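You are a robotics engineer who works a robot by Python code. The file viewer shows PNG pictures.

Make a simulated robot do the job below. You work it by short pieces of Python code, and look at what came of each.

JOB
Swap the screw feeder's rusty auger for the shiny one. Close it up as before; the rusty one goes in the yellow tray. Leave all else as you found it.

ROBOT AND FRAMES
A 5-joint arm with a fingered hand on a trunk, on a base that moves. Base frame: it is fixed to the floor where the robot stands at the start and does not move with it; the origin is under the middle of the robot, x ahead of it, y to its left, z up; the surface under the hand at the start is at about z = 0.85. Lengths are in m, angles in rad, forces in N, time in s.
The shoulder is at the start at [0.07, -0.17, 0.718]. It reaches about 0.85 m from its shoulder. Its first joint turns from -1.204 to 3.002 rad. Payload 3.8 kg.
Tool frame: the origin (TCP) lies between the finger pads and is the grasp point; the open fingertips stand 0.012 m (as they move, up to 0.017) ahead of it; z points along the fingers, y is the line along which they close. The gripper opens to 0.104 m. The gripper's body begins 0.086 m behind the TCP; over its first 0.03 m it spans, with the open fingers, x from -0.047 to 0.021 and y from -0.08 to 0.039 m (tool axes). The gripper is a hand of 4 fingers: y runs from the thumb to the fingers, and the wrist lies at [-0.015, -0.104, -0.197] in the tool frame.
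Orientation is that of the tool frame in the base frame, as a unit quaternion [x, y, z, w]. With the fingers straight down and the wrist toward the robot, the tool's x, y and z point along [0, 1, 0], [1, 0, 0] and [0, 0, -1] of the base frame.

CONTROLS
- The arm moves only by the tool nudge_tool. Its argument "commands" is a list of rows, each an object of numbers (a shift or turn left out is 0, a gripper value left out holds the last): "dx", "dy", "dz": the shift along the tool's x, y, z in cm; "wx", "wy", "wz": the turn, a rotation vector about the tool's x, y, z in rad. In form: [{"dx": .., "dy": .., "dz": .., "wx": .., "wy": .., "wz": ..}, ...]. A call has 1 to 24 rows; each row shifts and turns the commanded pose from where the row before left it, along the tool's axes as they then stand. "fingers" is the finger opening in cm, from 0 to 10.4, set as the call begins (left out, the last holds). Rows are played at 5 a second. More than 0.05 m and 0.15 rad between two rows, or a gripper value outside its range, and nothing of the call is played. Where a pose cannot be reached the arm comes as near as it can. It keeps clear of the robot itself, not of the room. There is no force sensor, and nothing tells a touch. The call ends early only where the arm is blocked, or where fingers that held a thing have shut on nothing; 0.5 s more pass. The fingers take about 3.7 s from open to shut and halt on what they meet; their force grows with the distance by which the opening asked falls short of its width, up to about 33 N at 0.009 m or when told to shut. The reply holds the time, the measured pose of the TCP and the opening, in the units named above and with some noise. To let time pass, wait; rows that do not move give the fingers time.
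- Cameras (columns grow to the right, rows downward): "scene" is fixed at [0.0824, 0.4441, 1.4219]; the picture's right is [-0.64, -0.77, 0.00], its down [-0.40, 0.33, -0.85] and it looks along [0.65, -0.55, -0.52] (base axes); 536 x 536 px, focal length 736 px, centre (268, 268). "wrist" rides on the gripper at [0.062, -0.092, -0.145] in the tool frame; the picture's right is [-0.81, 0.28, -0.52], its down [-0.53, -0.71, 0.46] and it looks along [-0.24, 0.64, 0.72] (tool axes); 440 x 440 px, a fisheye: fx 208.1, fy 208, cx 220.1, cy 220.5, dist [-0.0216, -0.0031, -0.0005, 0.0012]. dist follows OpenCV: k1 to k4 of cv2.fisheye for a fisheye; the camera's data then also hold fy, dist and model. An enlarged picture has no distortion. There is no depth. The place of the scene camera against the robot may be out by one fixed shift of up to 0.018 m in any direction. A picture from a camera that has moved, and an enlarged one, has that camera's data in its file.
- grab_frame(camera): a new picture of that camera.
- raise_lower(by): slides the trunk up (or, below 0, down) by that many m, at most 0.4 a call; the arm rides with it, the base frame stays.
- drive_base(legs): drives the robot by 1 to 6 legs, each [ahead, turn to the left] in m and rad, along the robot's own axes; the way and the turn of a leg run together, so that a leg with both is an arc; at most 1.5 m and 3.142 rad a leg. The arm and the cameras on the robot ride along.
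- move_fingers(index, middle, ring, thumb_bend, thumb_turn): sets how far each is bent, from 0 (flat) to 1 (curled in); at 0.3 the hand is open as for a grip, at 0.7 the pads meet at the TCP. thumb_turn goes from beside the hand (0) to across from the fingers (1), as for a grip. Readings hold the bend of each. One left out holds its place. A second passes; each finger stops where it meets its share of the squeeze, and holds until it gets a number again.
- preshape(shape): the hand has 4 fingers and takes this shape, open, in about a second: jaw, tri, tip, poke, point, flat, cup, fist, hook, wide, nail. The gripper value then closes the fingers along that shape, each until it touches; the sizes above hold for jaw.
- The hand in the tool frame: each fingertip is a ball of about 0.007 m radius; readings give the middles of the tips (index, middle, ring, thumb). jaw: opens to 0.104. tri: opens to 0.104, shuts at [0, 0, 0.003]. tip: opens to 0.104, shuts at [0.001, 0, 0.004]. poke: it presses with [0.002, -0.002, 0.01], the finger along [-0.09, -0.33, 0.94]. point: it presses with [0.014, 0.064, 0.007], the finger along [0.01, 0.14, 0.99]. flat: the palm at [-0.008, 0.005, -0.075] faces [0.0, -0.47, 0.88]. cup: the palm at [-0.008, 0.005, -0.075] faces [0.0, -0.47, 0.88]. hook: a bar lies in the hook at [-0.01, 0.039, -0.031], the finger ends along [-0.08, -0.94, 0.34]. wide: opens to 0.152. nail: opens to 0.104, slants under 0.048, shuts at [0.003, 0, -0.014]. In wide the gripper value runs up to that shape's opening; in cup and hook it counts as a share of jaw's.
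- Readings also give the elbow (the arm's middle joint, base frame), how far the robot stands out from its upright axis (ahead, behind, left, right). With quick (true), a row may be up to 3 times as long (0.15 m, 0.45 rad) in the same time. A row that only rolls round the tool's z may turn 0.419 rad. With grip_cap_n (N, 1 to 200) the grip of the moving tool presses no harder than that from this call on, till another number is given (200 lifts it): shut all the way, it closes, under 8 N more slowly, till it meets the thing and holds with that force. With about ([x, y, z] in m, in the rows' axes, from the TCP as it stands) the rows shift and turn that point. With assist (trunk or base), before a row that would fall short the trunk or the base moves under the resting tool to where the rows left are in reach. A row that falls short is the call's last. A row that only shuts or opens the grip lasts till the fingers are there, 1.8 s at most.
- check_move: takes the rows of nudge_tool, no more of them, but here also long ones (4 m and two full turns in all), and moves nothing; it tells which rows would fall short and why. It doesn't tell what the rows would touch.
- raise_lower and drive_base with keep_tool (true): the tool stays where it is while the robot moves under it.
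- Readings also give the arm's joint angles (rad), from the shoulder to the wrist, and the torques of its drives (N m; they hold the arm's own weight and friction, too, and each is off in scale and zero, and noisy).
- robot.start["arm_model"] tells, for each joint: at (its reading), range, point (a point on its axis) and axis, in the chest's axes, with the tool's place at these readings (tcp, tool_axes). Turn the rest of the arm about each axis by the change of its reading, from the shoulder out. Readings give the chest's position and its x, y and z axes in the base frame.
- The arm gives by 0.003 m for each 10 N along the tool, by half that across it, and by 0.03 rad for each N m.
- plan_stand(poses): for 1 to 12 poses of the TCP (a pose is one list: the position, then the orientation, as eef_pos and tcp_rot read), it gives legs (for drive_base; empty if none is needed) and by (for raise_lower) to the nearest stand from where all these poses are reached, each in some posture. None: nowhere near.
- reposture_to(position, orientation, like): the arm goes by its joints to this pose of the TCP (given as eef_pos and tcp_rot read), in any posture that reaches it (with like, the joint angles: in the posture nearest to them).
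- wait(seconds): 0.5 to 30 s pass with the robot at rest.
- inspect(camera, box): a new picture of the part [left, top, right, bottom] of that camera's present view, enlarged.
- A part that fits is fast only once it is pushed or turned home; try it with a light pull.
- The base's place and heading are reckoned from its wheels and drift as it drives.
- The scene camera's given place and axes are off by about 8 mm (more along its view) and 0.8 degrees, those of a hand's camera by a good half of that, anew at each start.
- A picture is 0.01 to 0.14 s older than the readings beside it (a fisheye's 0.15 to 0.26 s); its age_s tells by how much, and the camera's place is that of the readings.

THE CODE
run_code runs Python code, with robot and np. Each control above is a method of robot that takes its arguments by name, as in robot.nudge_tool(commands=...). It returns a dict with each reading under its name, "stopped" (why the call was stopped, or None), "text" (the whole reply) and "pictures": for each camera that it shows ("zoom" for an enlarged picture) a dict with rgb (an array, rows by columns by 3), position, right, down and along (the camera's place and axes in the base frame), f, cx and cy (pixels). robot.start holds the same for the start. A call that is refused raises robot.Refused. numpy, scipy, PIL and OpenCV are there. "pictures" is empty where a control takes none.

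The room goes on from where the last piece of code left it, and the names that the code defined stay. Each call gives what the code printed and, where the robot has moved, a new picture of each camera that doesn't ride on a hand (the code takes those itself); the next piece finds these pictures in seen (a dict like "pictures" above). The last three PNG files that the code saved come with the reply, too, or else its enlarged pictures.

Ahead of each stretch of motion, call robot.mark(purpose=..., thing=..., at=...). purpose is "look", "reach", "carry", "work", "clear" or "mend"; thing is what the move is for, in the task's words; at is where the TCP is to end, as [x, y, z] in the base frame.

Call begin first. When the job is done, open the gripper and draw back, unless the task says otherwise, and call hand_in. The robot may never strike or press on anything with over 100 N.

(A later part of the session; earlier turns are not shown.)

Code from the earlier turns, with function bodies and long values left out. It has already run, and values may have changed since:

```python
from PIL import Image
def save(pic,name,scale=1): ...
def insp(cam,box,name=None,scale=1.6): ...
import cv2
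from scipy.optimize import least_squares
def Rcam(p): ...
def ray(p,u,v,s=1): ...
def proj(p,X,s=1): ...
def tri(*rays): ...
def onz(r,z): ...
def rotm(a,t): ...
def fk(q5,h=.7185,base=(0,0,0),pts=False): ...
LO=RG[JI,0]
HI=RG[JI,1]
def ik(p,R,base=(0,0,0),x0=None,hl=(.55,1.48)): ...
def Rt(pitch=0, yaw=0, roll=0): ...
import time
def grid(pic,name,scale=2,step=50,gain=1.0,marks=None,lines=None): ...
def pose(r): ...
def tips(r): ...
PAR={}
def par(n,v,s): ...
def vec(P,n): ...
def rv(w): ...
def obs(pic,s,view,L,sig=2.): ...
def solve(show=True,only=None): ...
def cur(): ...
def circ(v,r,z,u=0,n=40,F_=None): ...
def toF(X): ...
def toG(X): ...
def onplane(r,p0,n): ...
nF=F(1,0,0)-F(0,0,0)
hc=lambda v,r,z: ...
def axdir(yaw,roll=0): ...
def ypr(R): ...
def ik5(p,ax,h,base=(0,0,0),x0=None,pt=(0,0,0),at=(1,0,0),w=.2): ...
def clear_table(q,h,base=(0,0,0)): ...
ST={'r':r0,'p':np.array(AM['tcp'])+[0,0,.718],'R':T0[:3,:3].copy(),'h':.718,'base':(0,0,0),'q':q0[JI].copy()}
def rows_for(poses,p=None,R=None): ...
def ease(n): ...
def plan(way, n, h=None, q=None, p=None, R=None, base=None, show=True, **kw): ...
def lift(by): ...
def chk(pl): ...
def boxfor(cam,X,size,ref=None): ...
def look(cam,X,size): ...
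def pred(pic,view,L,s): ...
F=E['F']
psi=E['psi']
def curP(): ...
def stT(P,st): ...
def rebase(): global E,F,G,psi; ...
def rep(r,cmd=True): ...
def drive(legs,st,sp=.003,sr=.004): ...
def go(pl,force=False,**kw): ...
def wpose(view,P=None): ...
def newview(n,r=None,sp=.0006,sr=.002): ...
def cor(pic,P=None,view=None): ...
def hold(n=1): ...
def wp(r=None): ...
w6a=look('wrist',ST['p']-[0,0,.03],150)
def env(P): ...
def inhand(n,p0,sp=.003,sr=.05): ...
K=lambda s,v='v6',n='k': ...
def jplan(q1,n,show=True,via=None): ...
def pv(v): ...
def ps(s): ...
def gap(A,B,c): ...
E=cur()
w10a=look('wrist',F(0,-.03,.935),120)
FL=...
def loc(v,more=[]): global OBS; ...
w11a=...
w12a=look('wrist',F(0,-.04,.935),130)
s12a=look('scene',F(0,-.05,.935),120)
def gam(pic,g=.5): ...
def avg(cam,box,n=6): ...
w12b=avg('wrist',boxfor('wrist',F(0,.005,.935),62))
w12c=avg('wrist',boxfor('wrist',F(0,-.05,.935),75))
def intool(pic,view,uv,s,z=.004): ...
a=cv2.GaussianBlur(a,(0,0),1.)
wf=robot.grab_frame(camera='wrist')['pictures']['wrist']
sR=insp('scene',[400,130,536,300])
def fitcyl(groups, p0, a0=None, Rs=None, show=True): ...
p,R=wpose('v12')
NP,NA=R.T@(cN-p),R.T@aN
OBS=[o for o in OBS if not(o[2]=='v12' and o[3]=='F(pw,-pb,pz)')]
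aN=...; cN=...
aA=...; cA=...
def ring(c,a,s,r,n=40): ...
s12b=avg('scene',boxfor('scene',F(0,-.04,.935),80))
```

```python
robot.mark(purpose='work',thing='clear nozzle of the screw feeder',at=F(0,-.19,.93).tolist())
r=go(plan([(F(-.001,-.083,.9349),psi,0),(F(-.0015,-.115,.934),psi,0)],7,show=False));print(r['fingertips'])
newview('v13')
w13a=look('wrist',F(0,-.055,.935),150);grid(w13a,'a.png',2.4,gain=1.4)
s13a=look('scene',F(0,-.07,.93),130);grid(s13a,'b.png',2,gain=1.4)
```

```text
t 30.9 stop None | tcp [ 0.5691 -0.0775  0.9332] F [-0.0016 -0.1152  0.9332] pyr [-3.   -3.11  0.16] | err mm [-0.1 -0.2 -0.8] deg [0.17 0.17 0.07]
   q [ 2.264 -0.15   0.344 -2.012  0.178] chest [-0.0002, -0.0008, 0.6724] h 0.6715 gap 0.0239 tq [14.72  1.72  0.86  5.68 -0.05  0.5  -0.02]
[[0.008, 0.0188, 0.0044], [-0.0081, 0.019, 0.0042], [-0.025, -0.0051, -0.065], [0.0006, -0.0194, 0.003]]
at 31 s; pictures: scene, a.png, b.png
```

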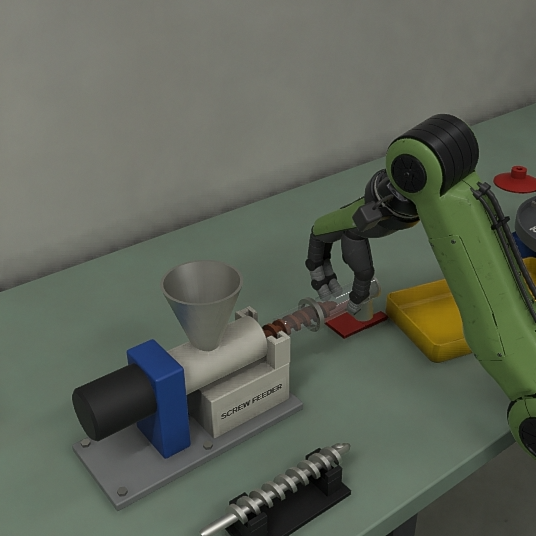

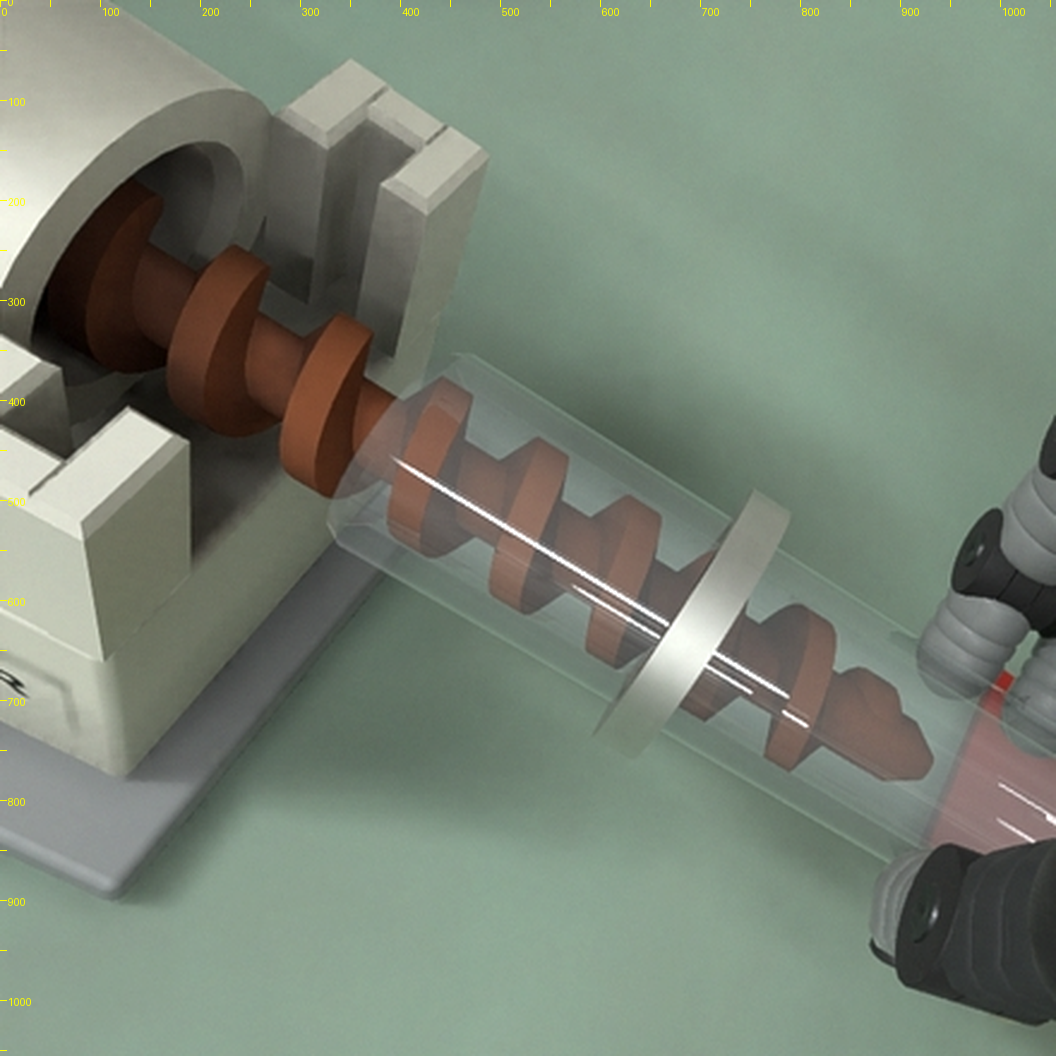

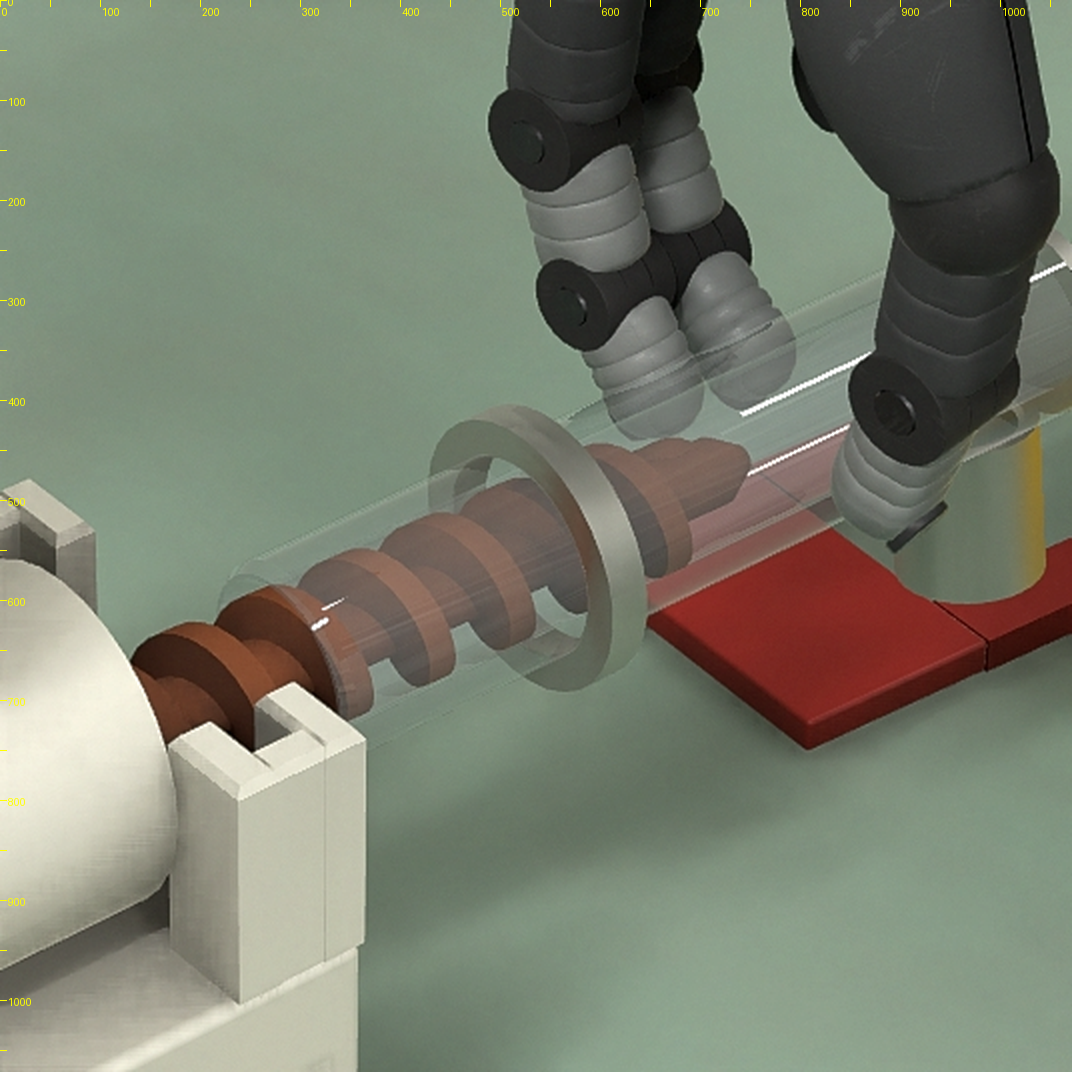

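```python
obs(w13a,2.4,'v13',[('F(pw,-pb,pz)',490,156),('F(pi,-pb,pz)',428,214),('F(-pi,-pb,pz)',190,441),('F(-pw,-pb,pz)',82,540),('F(-pw,-pb,bz)',104,660),('F(pi,pb,pz)',277,114),('F(-pi,-pb,bz)',191,570)],2.5)
obs(s13a,2,'v13',[('TIP("v13",0)',653,391),('TIP("v13",1)',743,352),('TIP("v13",3)',892,482)],5)
loc('v13')
X,e=tri(ray(cor(w13a),925,766,2.4),ray(cor(s13a),743,460,2));print('nose',toF(X),e,toF(onplane(ray(cor(s13a),743,460,2),F(0,0,0),nF)))
MOUTH=np.array([.089,0,.004]);SPOUT=np.array([-.0325,-.0015,.0405])
def ikg(fun,h=None,base=None,x0=None):
    h=ST['h'] if h is None else h;base=ST['base'] if base is None else base;x0=ST['q'] if x0 is None else x0
    s=least_squares(lambda q:fun(q,fk(q,h,base)),np.clip(x0,LO+.011,HI-.011),bounds=(LO+.01,HI-.01),xtol=1e-10,ftol=1e-10,max_nfev=100);return s.x,s.fun
def tp(T,x): return T[:3,3]+T[:3,:3]@np.array(x)
TW0=np.array([.585,-.182]);TN=np.array([np.sin(.318),np.cos(.318)])
def spout_clear(T):
    P=np.array([tp(T,SPOUT+[.011*np.cos(t),.011*np.sin(t),0]) for t in np.linspace(0,6.28,24)]);d=(P[:,:2]-TW0)@TN
    return np.min(np.where(d>0,np.hypot(d,np.maximum(P[:,2]-.88,0)),P[:,2]-.88))
for h,m,z,roll in [(.6715,-.05,.93,0),(.6715,-.072,.93,0),(.6715,-.072,.928,-2),(.6595,-.072,.916,-2),(.6595,-.081,.909,-6),(.6595,-.085,.906,-8),(.6595,-.115,.906,-8)]:
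    q,f_=ikg(lambda q,T:np.r_[tp(T,MOUTH)-F(-.001,m,z),.2*(ypr(T[:3,:3])[2]-np.radians(roll)),.002*(q[2]-.2)],h);T=fk(q,h,ST['base'])
    print(h,m,q,np.abs(f_[:4]).max().round(4),np.degrees(ypr(T[:3,:3])).round(1),T[:3,3],'tab %.3f spout %.3f'%(clear_table(q,h,ST['base']),spout_clear(T)))
```

```text
b2x=-0.0016±0.0001; b2y=0.0010±0.0003; b2t=0.0009±0.0004
  res v12 F(pw,pb,pz) [-6.4347  7.4617]
  res v13 TIP("v13",1) [-11.4167   3.3909]
  res v13 TIP("v13",3) [-16.9588   0.1453]
rms 0.9062276949303042
true tcp F [-0.001  -0.1135  0.9349] [-3.02   -3.1668  0.1531] cmd F [-0.0015 -0.115   0.934 ] [-2.827  -3.1864 -0.0001]
nose [ 0.0007 -0.1082  0.9269] [0.0001, 0.0001] [ 0.0002 -0.1078  0.9273]
0.6715 -0.05 [ 2.3279 -0.112   0.2    -1.9557  0.1422] 0.0 [-4.1 -3.6  0. ] [ 0.5679 -0.1012  0.934 ] tab 0.101 spout 0.031
0.6715 -0.072 [ 2.3262 -0.0748  0.2    -1.9623  0.0962] 0.0 [-4.7 -3.   0. ] [ 0.5678 -0.1232  0.934 ] tab 0.101 spout 0.015
0.6715 -0.072 [ 2.3248 -0.0785  0.2    -1.9356  0.0341] 0.0 [-3.3  0.2 -2. ] [ 0.5726 -0.1232  0.9351] tab 0.100 spout 0.018
0.6595 -0.072 [ 2.3248 -0.0785  0.2    -1.9356  0.0341] 0.0 [-3.3  0.2 -2. ] [ 0.5726 -0.1232  0.9231] tab 0.091 spout 0.009
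0.6595 -0.081 [ 2.3172 -0.0723  0.2    -1.8977 -0.0961] 0.0 [-1.9  6.1 -6. ] [ 0.5811 -0.1309  0.9223] tab 0.089 spout 0.007
0.6595 -0.085 [ 2.3145 -0.0708  0.2    -1.8804 -0.1559] 0.0 [-1.4  8.8 -8. ] [ 0.5849 -0.1339  0.9223] tab 0.088 spout 0.008
0.6595 -0.115 [ 2.3137 -0.0216  0.2    -1.8856 -0.214 ] 0.0 [-1.8  9.5 -8. ] [ 0.5842 -0.1636  0.9223] tab 0.087 spout 0.005
at 31 s; pictures: none, as the robot has not moved
```

```python
def mplan(way,n,pt=MOUTH,j4=.2,show=False):
    T=fk(ST['q'],ST['h'],ST['base']);W=np.array([np.r_[tp(T,pt),ypr(T[:3,:3])[2]]]+[np.r_[w[0],np.radians(w[1])] for w in way])
    s=np.r_[0,np.cumsum(np.linalg.norm(np.diff(W*[1,1,1,.1],axis=0),axis=1))];s/=s[-1];q=ST['q'];j0=q[2];out=[];es=[]
    for t in ease(n):
        w=np.array([np.interp(t,s,W[:,i]) for i in range(4)]);jt=j0+(j4-j0)*min(1,1.5*t)
        q,f_=ikg(lambda q,T:np.r_[tp(T,pt)-w[:3],.2*(ypr(T[:3,:3])[2]-w[3]),.002*(q[2]-jt)],x0=q);T=fk(q,ST['h'],ST['base']);out.append((T[:3,3],T[:3,:3]));es.append(np.abs(f_[:4]).max())
        if show: print(' ',T[:3,3],np.degrees(ypr(T[:3,:3])).round(1),q,'spout %.3f'%spout_clear(T))
    return dict(poses=out,q=q,e=max(es))
r=go(mplan([(F(-.001,-.077,.927),-.7)],7,show=True))
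newview('v14');s14a=look('scene',F(0,-.07,.93),130);grid(s14a,'a.png',2,gain=1.4)
```

```text
[ 0.569  -0.0823  0.9338] [-3.2 -3.2 -0.1] [ 2.2863 -0.143   0.293  -1.9901  0.1667] spout 0.048
  [ 0.5688 -0.0896  0.9335] [-3.6 -3.1 -0.2] [ 2.2959 -0.1313  0.2696 -1.9835  0.1531] spout 0.042
  [ 0.5687 -0.0982  0.9332] [-4.  -3.  -0.3] [ 2.3072 -0.1173  0.2421 -1.9742  0.1357] spout 0.034
  [ 0.5687 -0.1073  0.9329] [-4.3 -2.7 -0.4] [ 2.3192 -0.1025  0.2127 -1.9626  0.1162] spout 0.026
  [ 0.5689 -0.1159  0.9325] [-4.5 -2.4 -0.5] [ 2.3237 -0.0882  0.2    -1.9577  0.0954] spout 0.019
  [ 0.5692 -0.1232  0.9323] [-4.6 -2.  -0.6] [ 2.3227 -0.0761  0.1996 -1.9581  0.0769] spout 0.014
  [ 0.5695 -0.1283  0.9321] [-4.7 -1.7 -0.7] [ 2.3217 -0.0677  0.2    -1.9585  0.0639] spout 0.013
t 32.8 stop None | tcp [ 0.5683 -0.1293  0.932 ] F [ 0.0006 -0.167   0.932 ] pyr [-4.69 -1.47 -0.55] | err mm [-1.1 -1.  -0.1] deg [ 0.15 -0.02  0.22]
   q [ 2.281 -0.066  0.291 -2.007  0.061] chest [0.0006, -0.0, 0.671] h 0.6715 gap 0.0239 tq [15.44 -0.34  0.89  5.13 -0.04  0.57  0.05]
at 33 s; pictures: scene, a.png
```

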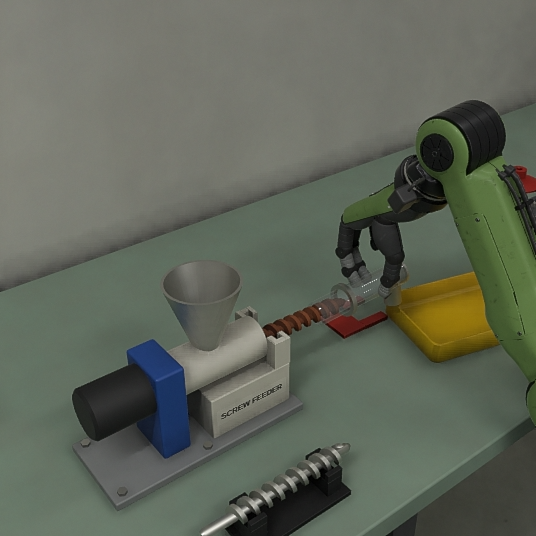

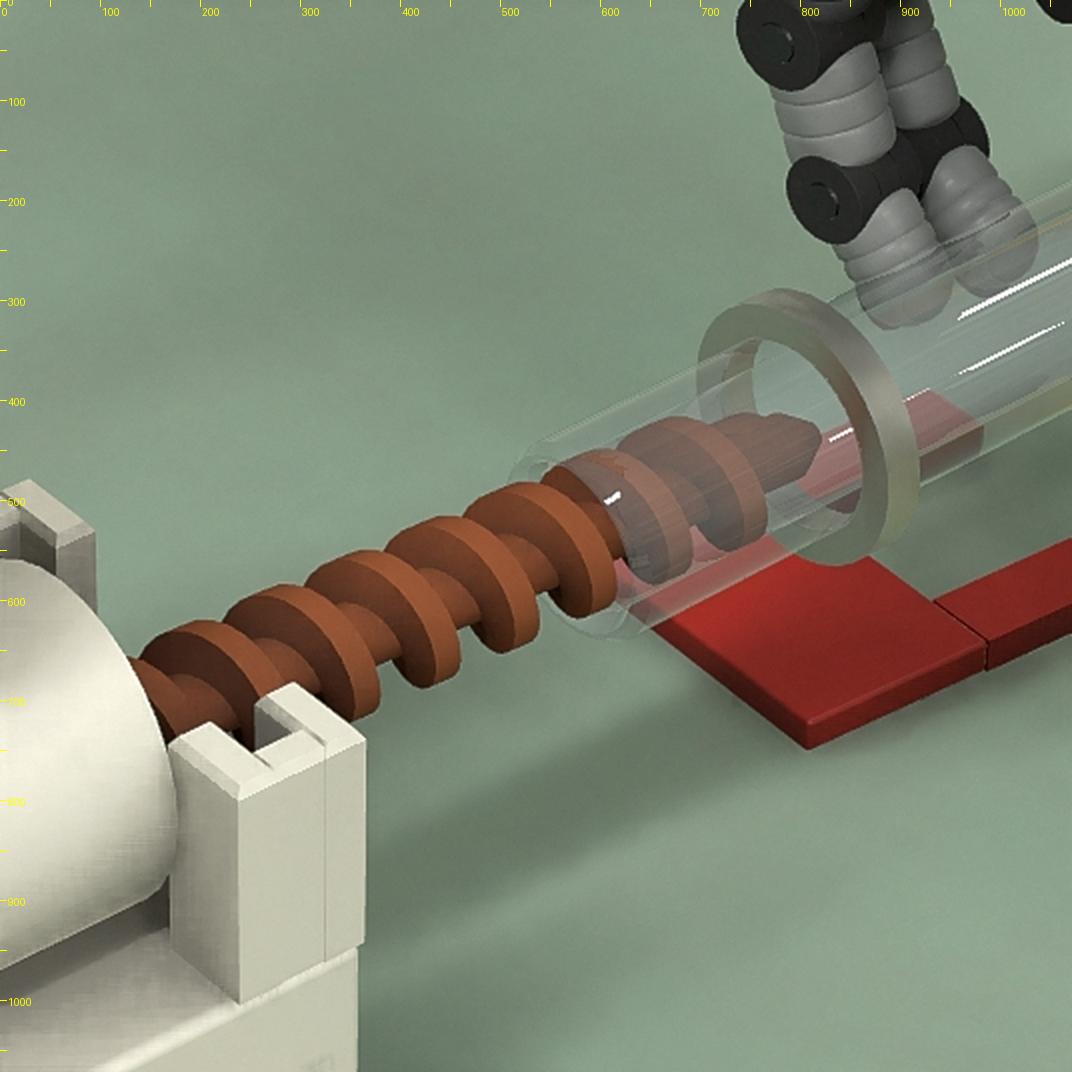

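```python
w14a=avg('wrist',boxfor('wrist',F(0,-.005,.93),75));grid(gam(w14a,.65),'a.png',2.4)
w14b=look('wrist',F(0,-.1,.93),110);grid(w14b,'b.png',2.4,gain=1.4)
print('nose',toF(onplane(ray(cor(s14a),815,434,2),F(0,0,0),nF)))
pred(w14a,'v14',FL,2.4)
```

```text
nose [ 0.0002 -0.1216  0.9259]
[('F(-pw,pb,pz)', 125, 593), ('F(-pw,-pb,pz)', 373, 739), ('F(pw,pb,pz)', 804, 349), ('F(pw,-pb,pz)', 956, 460), ('F(pi,-pb,pz)', 869, 501), ('F(-pi,-pb,pz)', 526, 665), ('F(-pi,pb,pz)', 305, 528), ('F(-pw,pb,bz)', 318, 815), ('F(-pw,-pb,bz)', 508, 922)]
at 33 s; pictures: a.png, b.png
```

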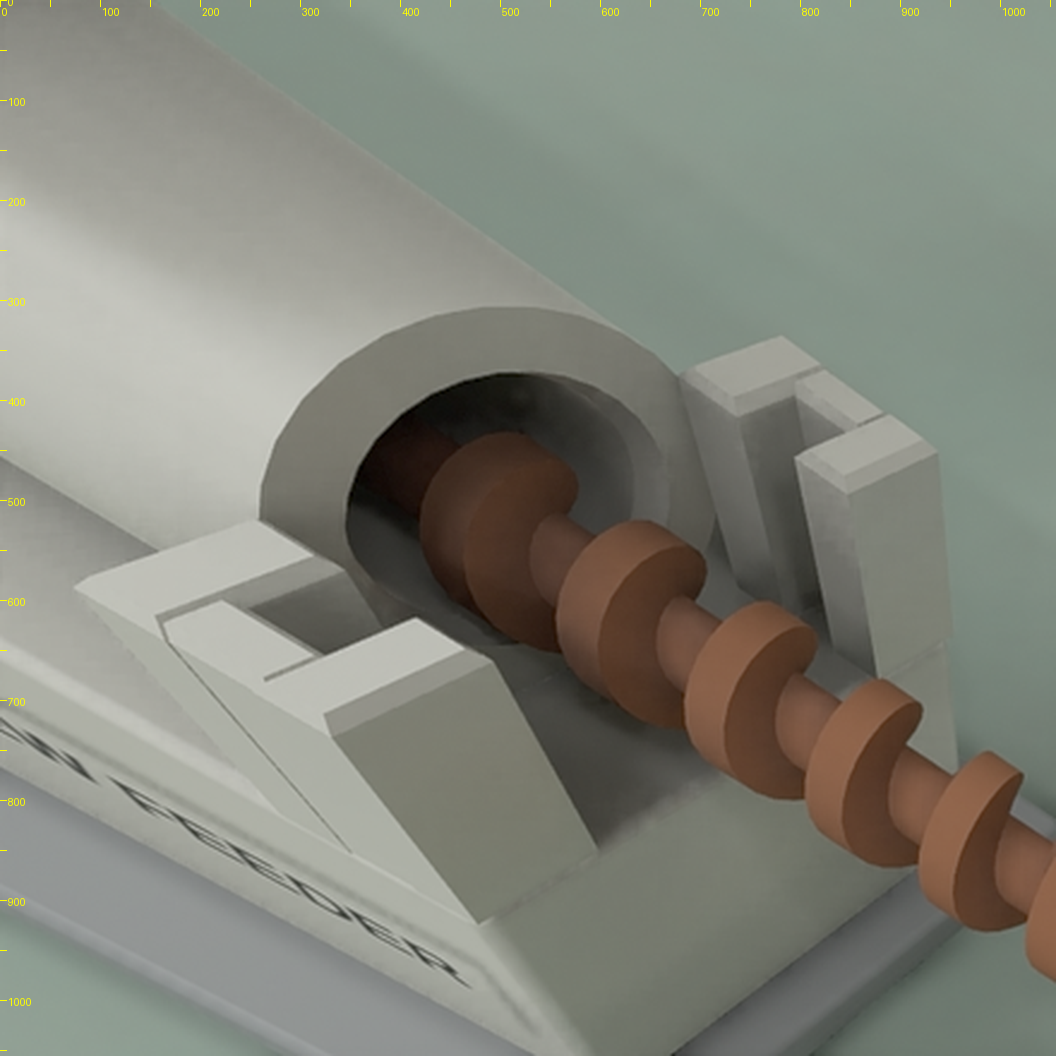

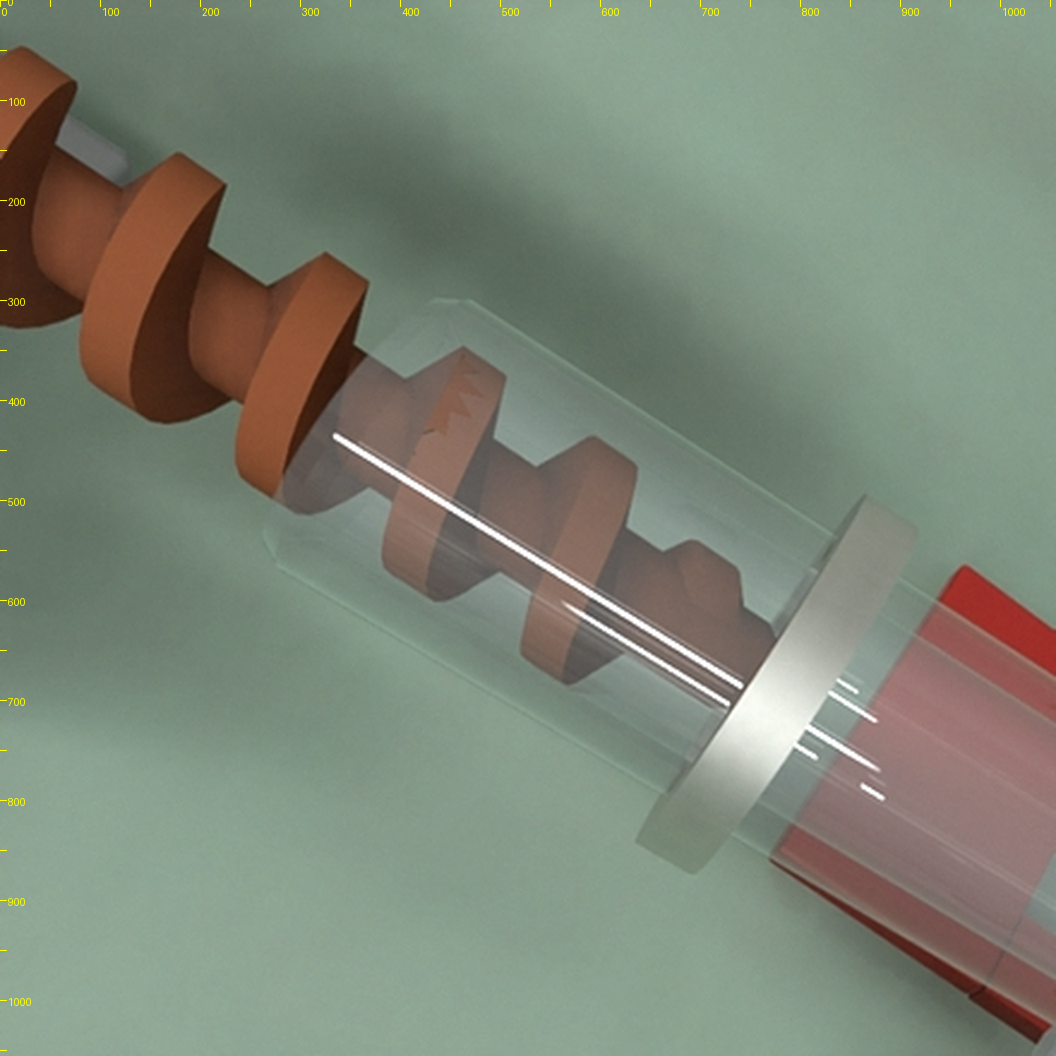

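```python
obs(w14a,2.4,'v14',[('F(-pw,pb,pz)',74,588),('F(-pw,-pb,pz)',331,737),('F(pw,pb,pz)',782,336),('F(pw,-pb,pz)',938,452),('F(pi,-pb,pz)',848,493),('F(-pi,-pb,pz)',495,661),('F(pi,pb,pz)',681,374),('F(-pw,-pb,bz)',479,923),('F(-pi,-pb,bz)',599,849),('F(pi,-pb,bz)',877,676)],2.5)
obs(s14a,2,'v14',[('TIP("v14",0)',905,282),('TIP("v14",1)',990,246)],5)
newv=lambda v,sp=.0012,sr=.004:[PAR[f'{v}{a}{i}'].__setitem__(2,s) for i in range(3) for a,s in(('p',sp),('r',sr))]
for v in ['v12','v13','v14']: newv(v)
t=time.time();solve();print(time.time()-t);rebase()
for v in ['v10','v12','v13','v14']: p,R=wpose(v);print(v,toF(p),np.degrees(ypr(R)),E['V'](v+'p'),E['V'](v+'r'))
cN,aN=fitcyl([(w14b,'v14',2.4,'t',[(472,300),(838,535),(905,578),(942,603),(280,568),(662,793),(730,833),(850,903)]),(s14a,'v14',2,'t',[(540,441),(697,368),(835,303),(1070,188),(640,634),(810,553),(920,497),(1070,417)])],F(0,-.167,.928),Rs={'t':.015})
print('mouth',toF(cN+aN*.089))
```

```text
fx=0.5771±0.0010; fy=0.0376±0.0010; psi=-0.0562±0.0031; cx=0.0001±0.0001; cy=-0.0002±0.0001; cw=0.0290±0.0001; ct=0.0029±0.0000; ci=0.0157±0.0001; zb=0.9518±0.0009; zt=0.9875±0.0009; pw=0.0362±0.0001; pb=0.0103±0.0001; pi=0.0217±0.0001; pz=0.9457±0.0009; bz=0.9125±0.0009; lw=0.0501±0.0003; lf=-0.0188±0.0003; lb=0.2110±0.0008; lt=0.8598±0.0011; tz=0.8504±0.0011; kb=0.0904±0.0006; bu=0.0403±0.0003; bv1=0.1013±0.0005; bv2=0.1997±0.0008; bt=0.8635±0.0011; sp0=-0.0022±0.0024; sr0=-0.0109±0.0016; wp0=-0.0015±0.0009; wr0=-0.0002±0.0020; ft0=-0.0003±0.0008; th0=0.0004±0.0009; sp1=0.0024±0.0016; sr1=0.0050±0.0027; wp1=0.0022±0.0009; wr1=-0.0002±0.0019; ft1=0.0007±0.0009; th1=-0.0013±0.0010; sp2=0.0030±0.0033; sr2=0.0142±0.0019; wp2=0.0101±0.0013; wr2=-0.0021±0.0024; ft2=-0.0001±0.0008; th2=-0.0005±0.0009; gx=0.4363±0.0013; gy=0.1269±0.0012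; gpsi=-0.0557±0.0031; gw=0.0250±0.0002; gl=0.0599±0.0003; gt=0.8560±0.0011; gs=0.8749±0.0010; gc=0.8838±0.0010; gsw=0.0169±0.0001; gsi=0.0117±0.0001; gv0=0.0363±0.0002; gv1=0.0540±0.0002; b1x=-0.0012±0.0005; b1y=0.0018±0.0013; b1t=0.0006±0.0020; kp0=0.0009±0.0009; kr0=-0.0165±0.0029; kp1=-0.0017±0.0010; kr1=-0.0054±0.0030; kp2=0.0259±0.0009; kr2=0.0030±0.0037; ll=0.0375±0.0002; b2x=-0.0009±0.0006; b2y=0.0005±0.0012; b2t=0.0004±0.0019
  res v0 F(-pw,-pb,lt) [1.6932 7.3017]
  res v0 F(-pw,kb,lt) [2.8077 7.6538]
  res v0 F(-lw,lf,lt) [-5.4947 -8.3491]
  res v1 TIP("v1",1) [  4.4573 -10.475 ]
  res v13 TIP("v13",1) [-10.9406   1.3852]
  res v13 TIP("v13",3) [-15.4994  -0.7687]
rms 0.6524135330414153
29.851330041885376
v10 [-0.     -0.0399  0.9368] [ 2.696  -3.0967 -0.1796] [-0.0004 -0.0004 -0.0003] [-0.0002 -0.0003  0.0008]
v12 [ 0.0016 -0.0812  0.9361] [-0.4994 -2.9638 -0.1537] [ 0.0016 -0.0009 -0.0002] [-0.001   0.0017 -0.0012]
v13 [-0.001  -0.1137  0.935 ] [-3.0378 -3.2197  0.1026] [-0.0001  0.0024  0.0018] [-0.001   0.0006 -0.0013]
v14 [ 0.0023 -0.1681  0.931 ] [-4.8299 -1.6054 -0.7012] [ 0.0009 -0.0003 -0.001 ] [-0.0026  0.0024 -0.002 ]
centre F [ 0.0035 -0.167   0.9242] yaw,roll deg [-1.71  0.43] R [0.0152] res mm [-0.2  0.1  0.1  0.  -0.1  0.   0.   0.   0.2 -0.1 -0.2  0.1 -0.3  0.3  0.3 -0.2  0.1]
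mouth [ 0.0012 -0.078   0.9249]
at 33 s; pictures: none, as the robot has not moved
```

```python
robot.mark(purpose='mend',thing='rusty auger',at=F(0,-.11,.936).tolist())
r=go(mplan([(F(-.001,-.05,.9272),-.7)],6))
newview('v15');s15a=look('scene',F(0,-.07,.93),130);grid(s15a,'a.png',2,gain=1.4)
w15a=look('wrist',F(0,-.055,.935),150);grid(w15a,'b.png',2.4,gain=1.4)
```

```text
t 34.4 stop None | tcp [ 0.5688 -0.1009  0.9313] F [-0.0005 -0.1387  0.9313] pyr [-4.36 -2.62 -0.75] | err mm [-0.7  0.3 -1. ] deg [-0.04  0.18 -0.04]
   q [ 2.332 -0.115  0.187 -1.948  0.124] chest [0.0007, -0.0, 0.671] h 0.6715 gap 0.0238 tq [13.92  0.99  0.86  5.82 -0.11  0.38  0.  ]
at 34 s; pictures: scene, a.png, b.png
```

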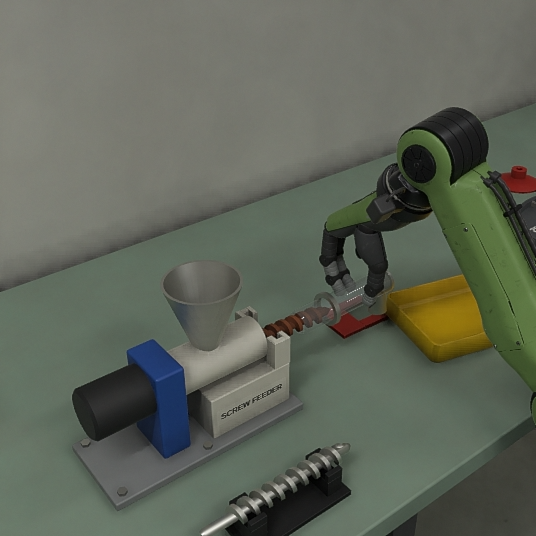

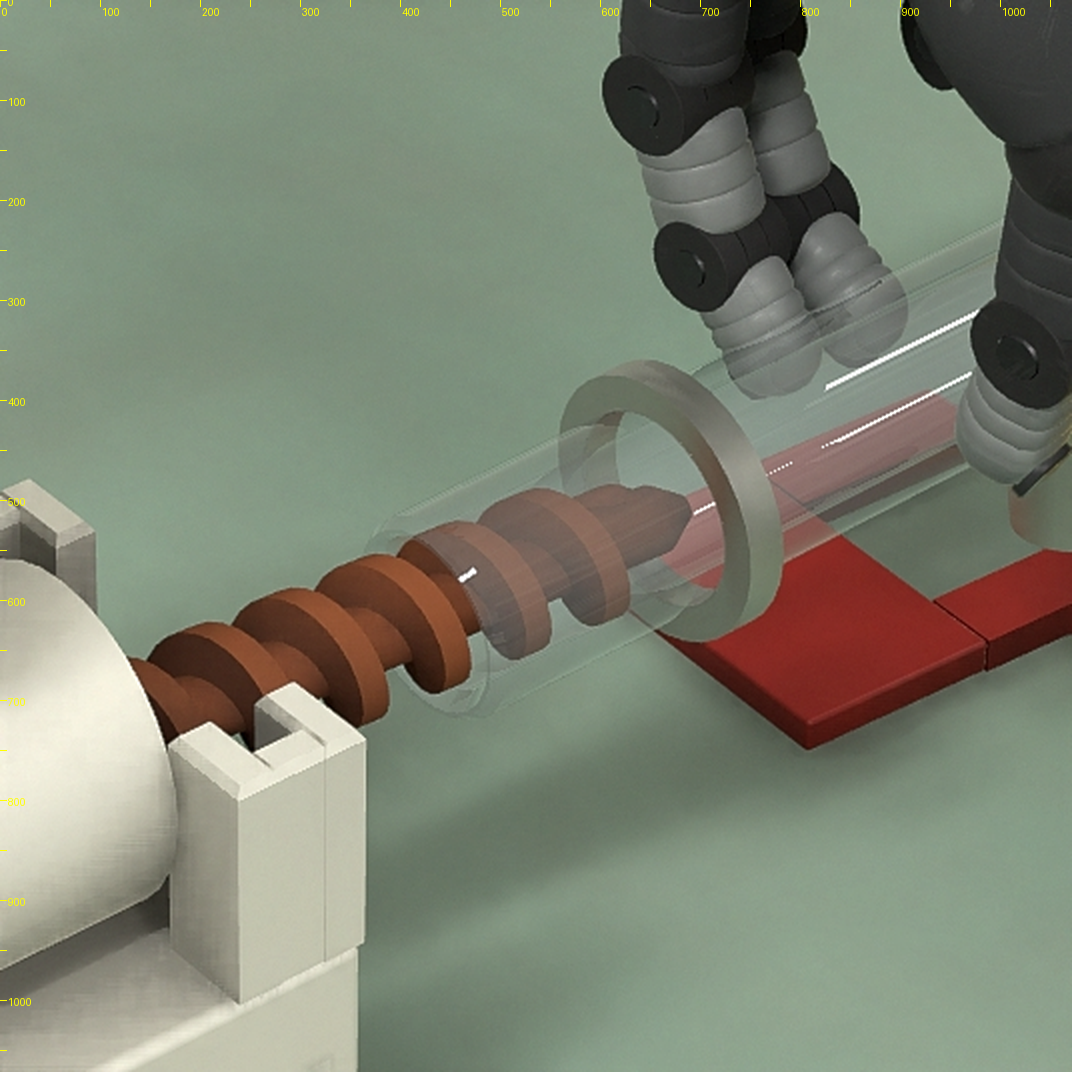

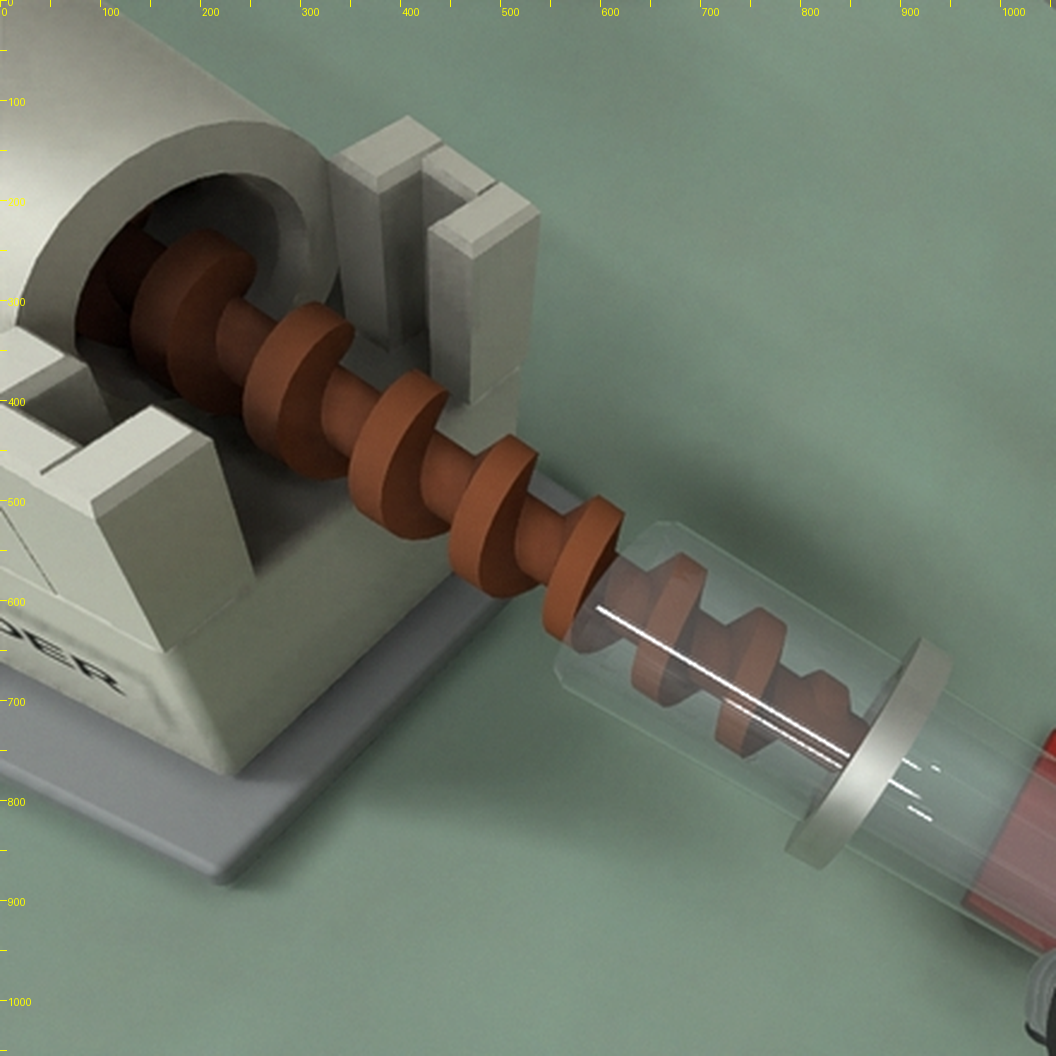

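```python
print('nose',toF(onplane(ray(cor(s15a),684,512,2),F(0,0,0),nF)))
r=go(mplan([(F(-.001,-.04,.9282),-1.),(F(-.001,-.021,.9325),-2.2)],7,show=True));print(r['fingertips'])
newview('v16');s16a=look('scene',F(0,-.07,.93),130);grid(s16a,'a.png',2,gain=1.4)
w16a=look('wrist',F(0,-.045,.935),140);grid(w16a,'b.png',2.4,gain=1.4)
```

```text
nose [ 0.0002 -0.0971  0.9229]
  [ 0.5698 -0.0982  0.9327] [-3.9 -2.5 -0.8] [ 2.3255 -0.1199  0.2    -1.95    0.1258] spout 0.034
  [ 0.5702 -0.094   0.9333] [-3.6 -2.4 -0.9] [ 2.3266 -0.1272  0.2    -1.945   0.1298] spout 0.038
  [ 0.5709 -0.0891  0.9344] [-3.  -2.1 -1.1] [ 2.3284 -0.1357  0.2    -1.9373  0.132 ] spout 0.043
  [ 0.5719 -0.084   0.9361] [-2.3 -1.6 -1.5] [ 2.3308 -0.1446  0.2    -1.9266  0.1308] spout 0.048
  [ 0.5728 -0.0791  0.9377] [-1.6 -1.2 -1.8] [ 2.3332 -0.153   0.2    -1.9163  0.1297] spout 0.053
  [ 0.5735 -0.075   0.939 ] [-1.  -0.8 -2. ] [ 2.3351 -0.1601  0.2    -1.9075  0.1287] spout 0.058
  [ 0.5741 -0.0721  0.9399] [-0.5 -0.6 -2.2] [ 2.3364 -0.1649  0.2    -1.9013  0.1281] spout 0.061
t 36.2 stop None | tcp [ 0.5751 -0.072   0.9406] F [ 0.0042 -0.1095  0.9406] pyr [-0.8  -0.45 -2.43] | err mm [1.  0.1 0.7] deg [-0.23  0.25  0.09]
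   q [ 2.347 -0.166  0.173 -1.888  0.126] chest [0.0003, -0.0004, 0.6728] h 0.6715 gap 0.0239 tq [14.79  1.78  0.67  6.31 -0.01  0.59 -0.02]
[[0.008, 0.0188, 0.0044], [-0.0082, 0.019, 0.0042], [-0.0256, -0.0042, -0.0659], [-0.0004, -0.0196, 0.0034]]
at 36 s; pictures: scene, a.png, b.png
```

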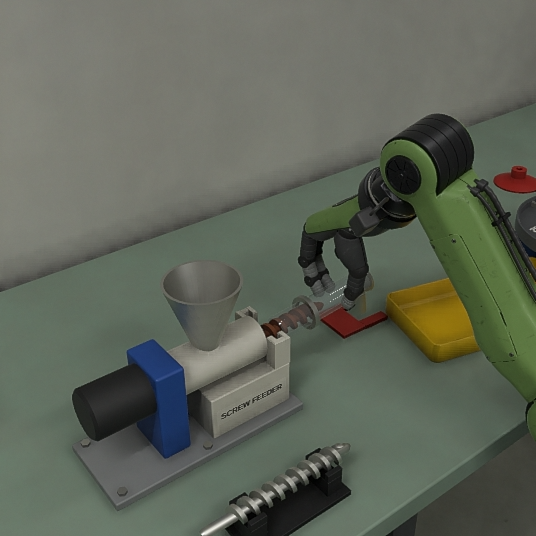

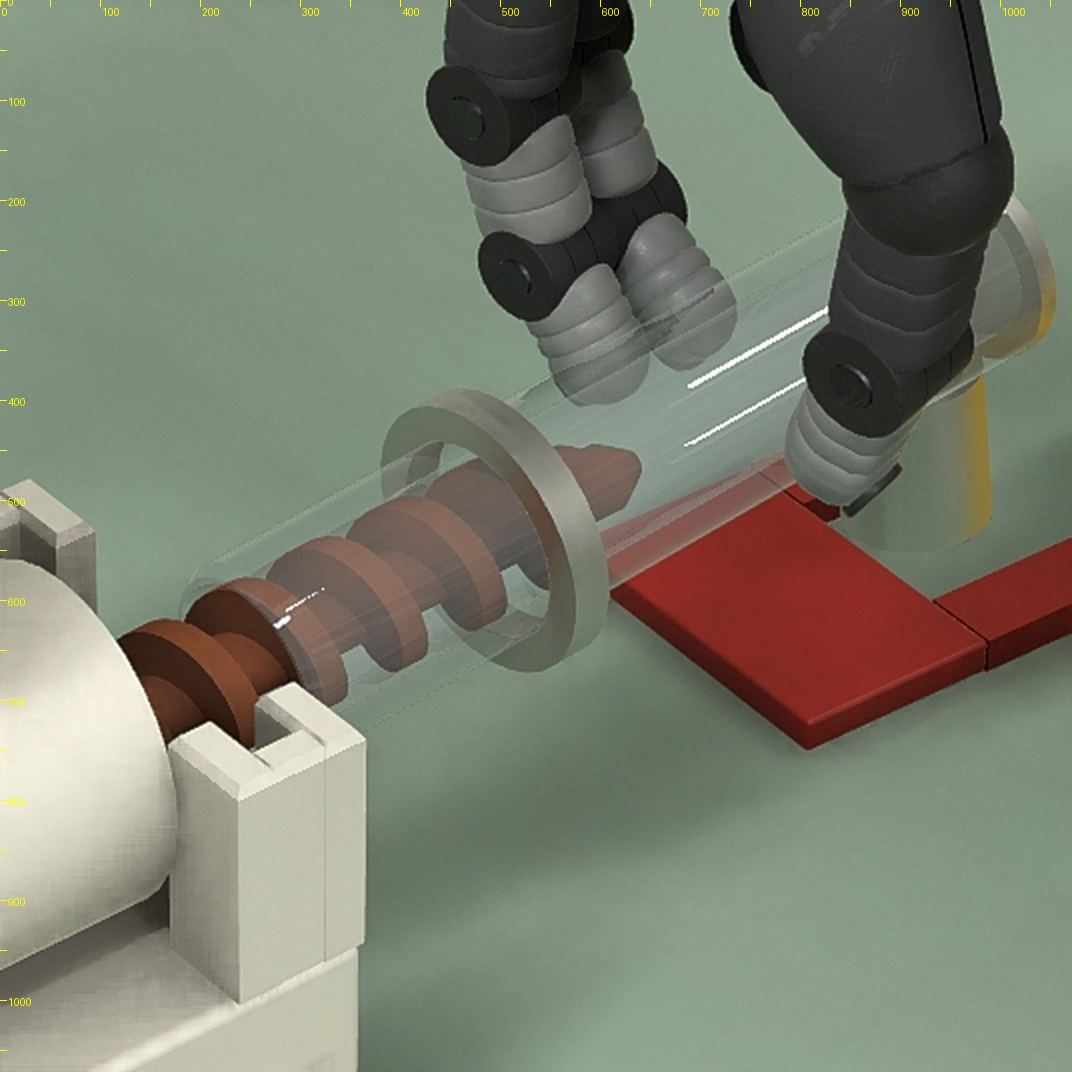

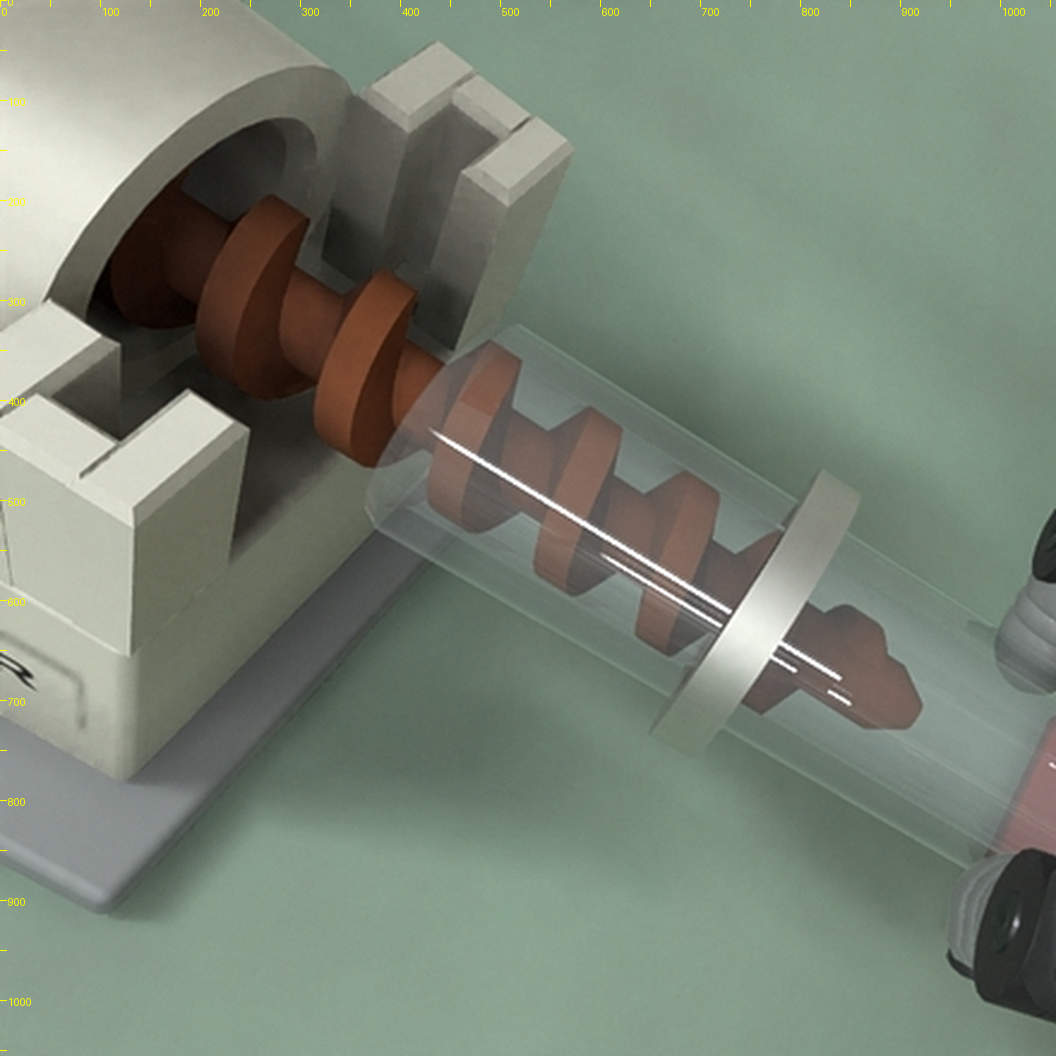

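```python
newv('v16')
obs(w16a,2.4,'v16',[('F(pw,pb,pz)',438,40),('F(pw,-pb,pz)',574,147),('F(pi,-pb,pz)',506,204),('F(-pi,-pb,pz)',250,429),('F(-pw,-pb,pz)',134,527),('F(-pw,-pb,bz)',131,654),('F(pi,pb,pz)',360,92),('F(-pi,-pb,bz)',230,563),('F(-pi,pb,pz)',47,299)],2.5)
obs(s16a,2,'v16',[('TIP("v16",0)',600,358),('TIP("v16",1)',690,321)],5)
loc('v16')
cN,aN=fitcyl([(w16a,'v16',2.4,'t',[(520,325),(800,497),(858,533),(1000,621),(378,528),(665,693),(712,720),(965,864)]),(s16a,'v16',2,'t',[(210,563),(381,470),(515,396),(845,219),(372,724),(492,655),(608,590),(800,485),(1015,356)])],F(0,-.11,.935),Rs={'t':.015})
p,R=wpose('v16');NP,NA=R.T@(cN-p),R.T@aN;print('in tool',NP,NA,'mouth',toF(cN+aN*.089))
X,e=tri(ray(cor(w16a),913,712,2.4),ray(cor(s16a),633,465,2));print('nose',toF(X),e)
```

```text
b2x=-0.0009±0.0000; b2y=0.0005±0.0002; b2t=0.0004±0.0004
  res v13 TIP("v13",1) [-10.9347   1.3869]
  res v13 TIP("v13",3) [-15.4947  -0.7664]
rms 0.7121712117328972
true tcp F [ 0.0037 -0.1099  0.9395] [-1.0039 -0.4551 -2.3661] cmd F [ 0.0032 -0.1097  0.9399] [-0.5479 -0.5505 -2.2   ]
centre F [ 0.0049 -0.11    0.9345] yaw,roll deg [ 0.1  -1.51] R [0.0149] res mm [-0.2  0.4  0.5  0.8 -0.   0.1  0.1  0.1 -0.3 -0.2 -0.1 -0.3 -0.2 -0.2 -0.1  0.5 -0.2 -0.1]
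in tool [0.     0.0012 0.005 ] [ 0.9998 -0.0099 -0.0147] mouth [-0.0003 -0.0212  0.9322]
nose [ 0.0026 -0.0889  0.9333] [0.0003, 0.0003]
at 36 s; pictures: none, as the robot has not moved
```

```python
NP=np.array([0,.0007,.0048]);NA=np.array([1,-.003,-.013]);NA/=np.linalg.norm(NA);MOUTH=NP+NA*.089
robot.mark(purpose='work',thing='clear nozzle of the screw feeder',at=F(0,-.19,.93).tolist())
sl=np.radians(.6);L=lambda v:F(-.0003,v,.929+(v+.073)*sl)
r=go(plan([(L(-.024),psi,sl),(L(-.066),psi,sl)],10,pt=MOUTH,at=NA))
newview('v17');s17a=look('scene',F(0,-.07,.93),130);grid(s17a,'a.png',2,gain=1.4)
w17a=look('wrist',F(0,-.055,.935),140);grid(w17a,'b.png',2.4,gain=1.4)
```

```text
[ 0.5727 -0.0731  0.9378] [-1.3 -1.5 -1.5] [ 2.3262 -0.1623  0.2168 -1.9223  0.1455] e 0.0000 tab 0.101
  [ 0.5709 -0.0745  0.9349] [-2.4 -2.7 -0.6] [ 2.3072 -0.1585  0.2507 -1.9564  0.1694] e 0.0000 tab 0.094
  [ 0.5698 -0.0784  0.9334] [-3.1 -3.4 -0.2] [ 2.297  -0.1513  0.2688 -1.9763  0.1759] e 0.0000 tab 0.091
  [ 0.5695 -0.0846  0.9333] [-3.4 -3.3 -0.2] [ 2.3    -0.1411  0.2611 -1.9771  0.1657] e 0.0000 tab 0.092
  [ 0.5691 -0.091   0.9333] [-3.8 -3.3 -0.2] [ 2.3049 -0.1304  0.2492 -1.9757  0.155 ] e 0.0000 tab 0.093
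  [ 0.5688 -0.0975  0.9332] [-4.1 -3.3 -0.2] [ 2.3121 -0.1197  0.2325 -1.9715  0.1442] e 0.0000 tab 0.096
  [ 0.5685 -0.1037  0.9331] [-4.4 -3.3 -0.2] [ 2.3217 -0.1096  0.2105 -1.9638  0.134 ] e 0.0000 tab 0.099
  [ 0.5682 -0.1092  0.9331] [-4.6 -3.3 -0.2] [ 2.3335 -0.1005  0.1839 -1.9526  0.1248] e 0.0000 tab 0.103
  [ 0.5679 -0.1138  0.933 ] [-4.7 -3.3 -0.2] [ 2.3466 -0.093   0.1548 -1.9389  0.1171] e 0.0000 tab 0.107
  [ 0.5678 -0.1171  0.933 ] [-4.8 -3.3 -0.2] [ 2.3588 -0.0876  0.1281 -1.9253  0.1116] e 0.0000 tab 0.110
t 38.7 stop None | tcp [ 0.5681 -0.1176  0.932 ] F [-0.0002 -0.1554  0.932 ] pyr [-4.86 -3.21 -0.3 ] | err mm [ 0.3 -0.5 -1. ] deg [-0.14  0.11  0.12]
   q [ 2.37  -0.087  0.105 -1.913  0.11 ] chest [-0.001, -0.0004, 0.6719] h 0.6715 gap 0.0239 tq [15.18  1.62  0.77  5.58 -0.1   0.57  0.01]
at 39 s; pictures: scene, a.png, b.png
```

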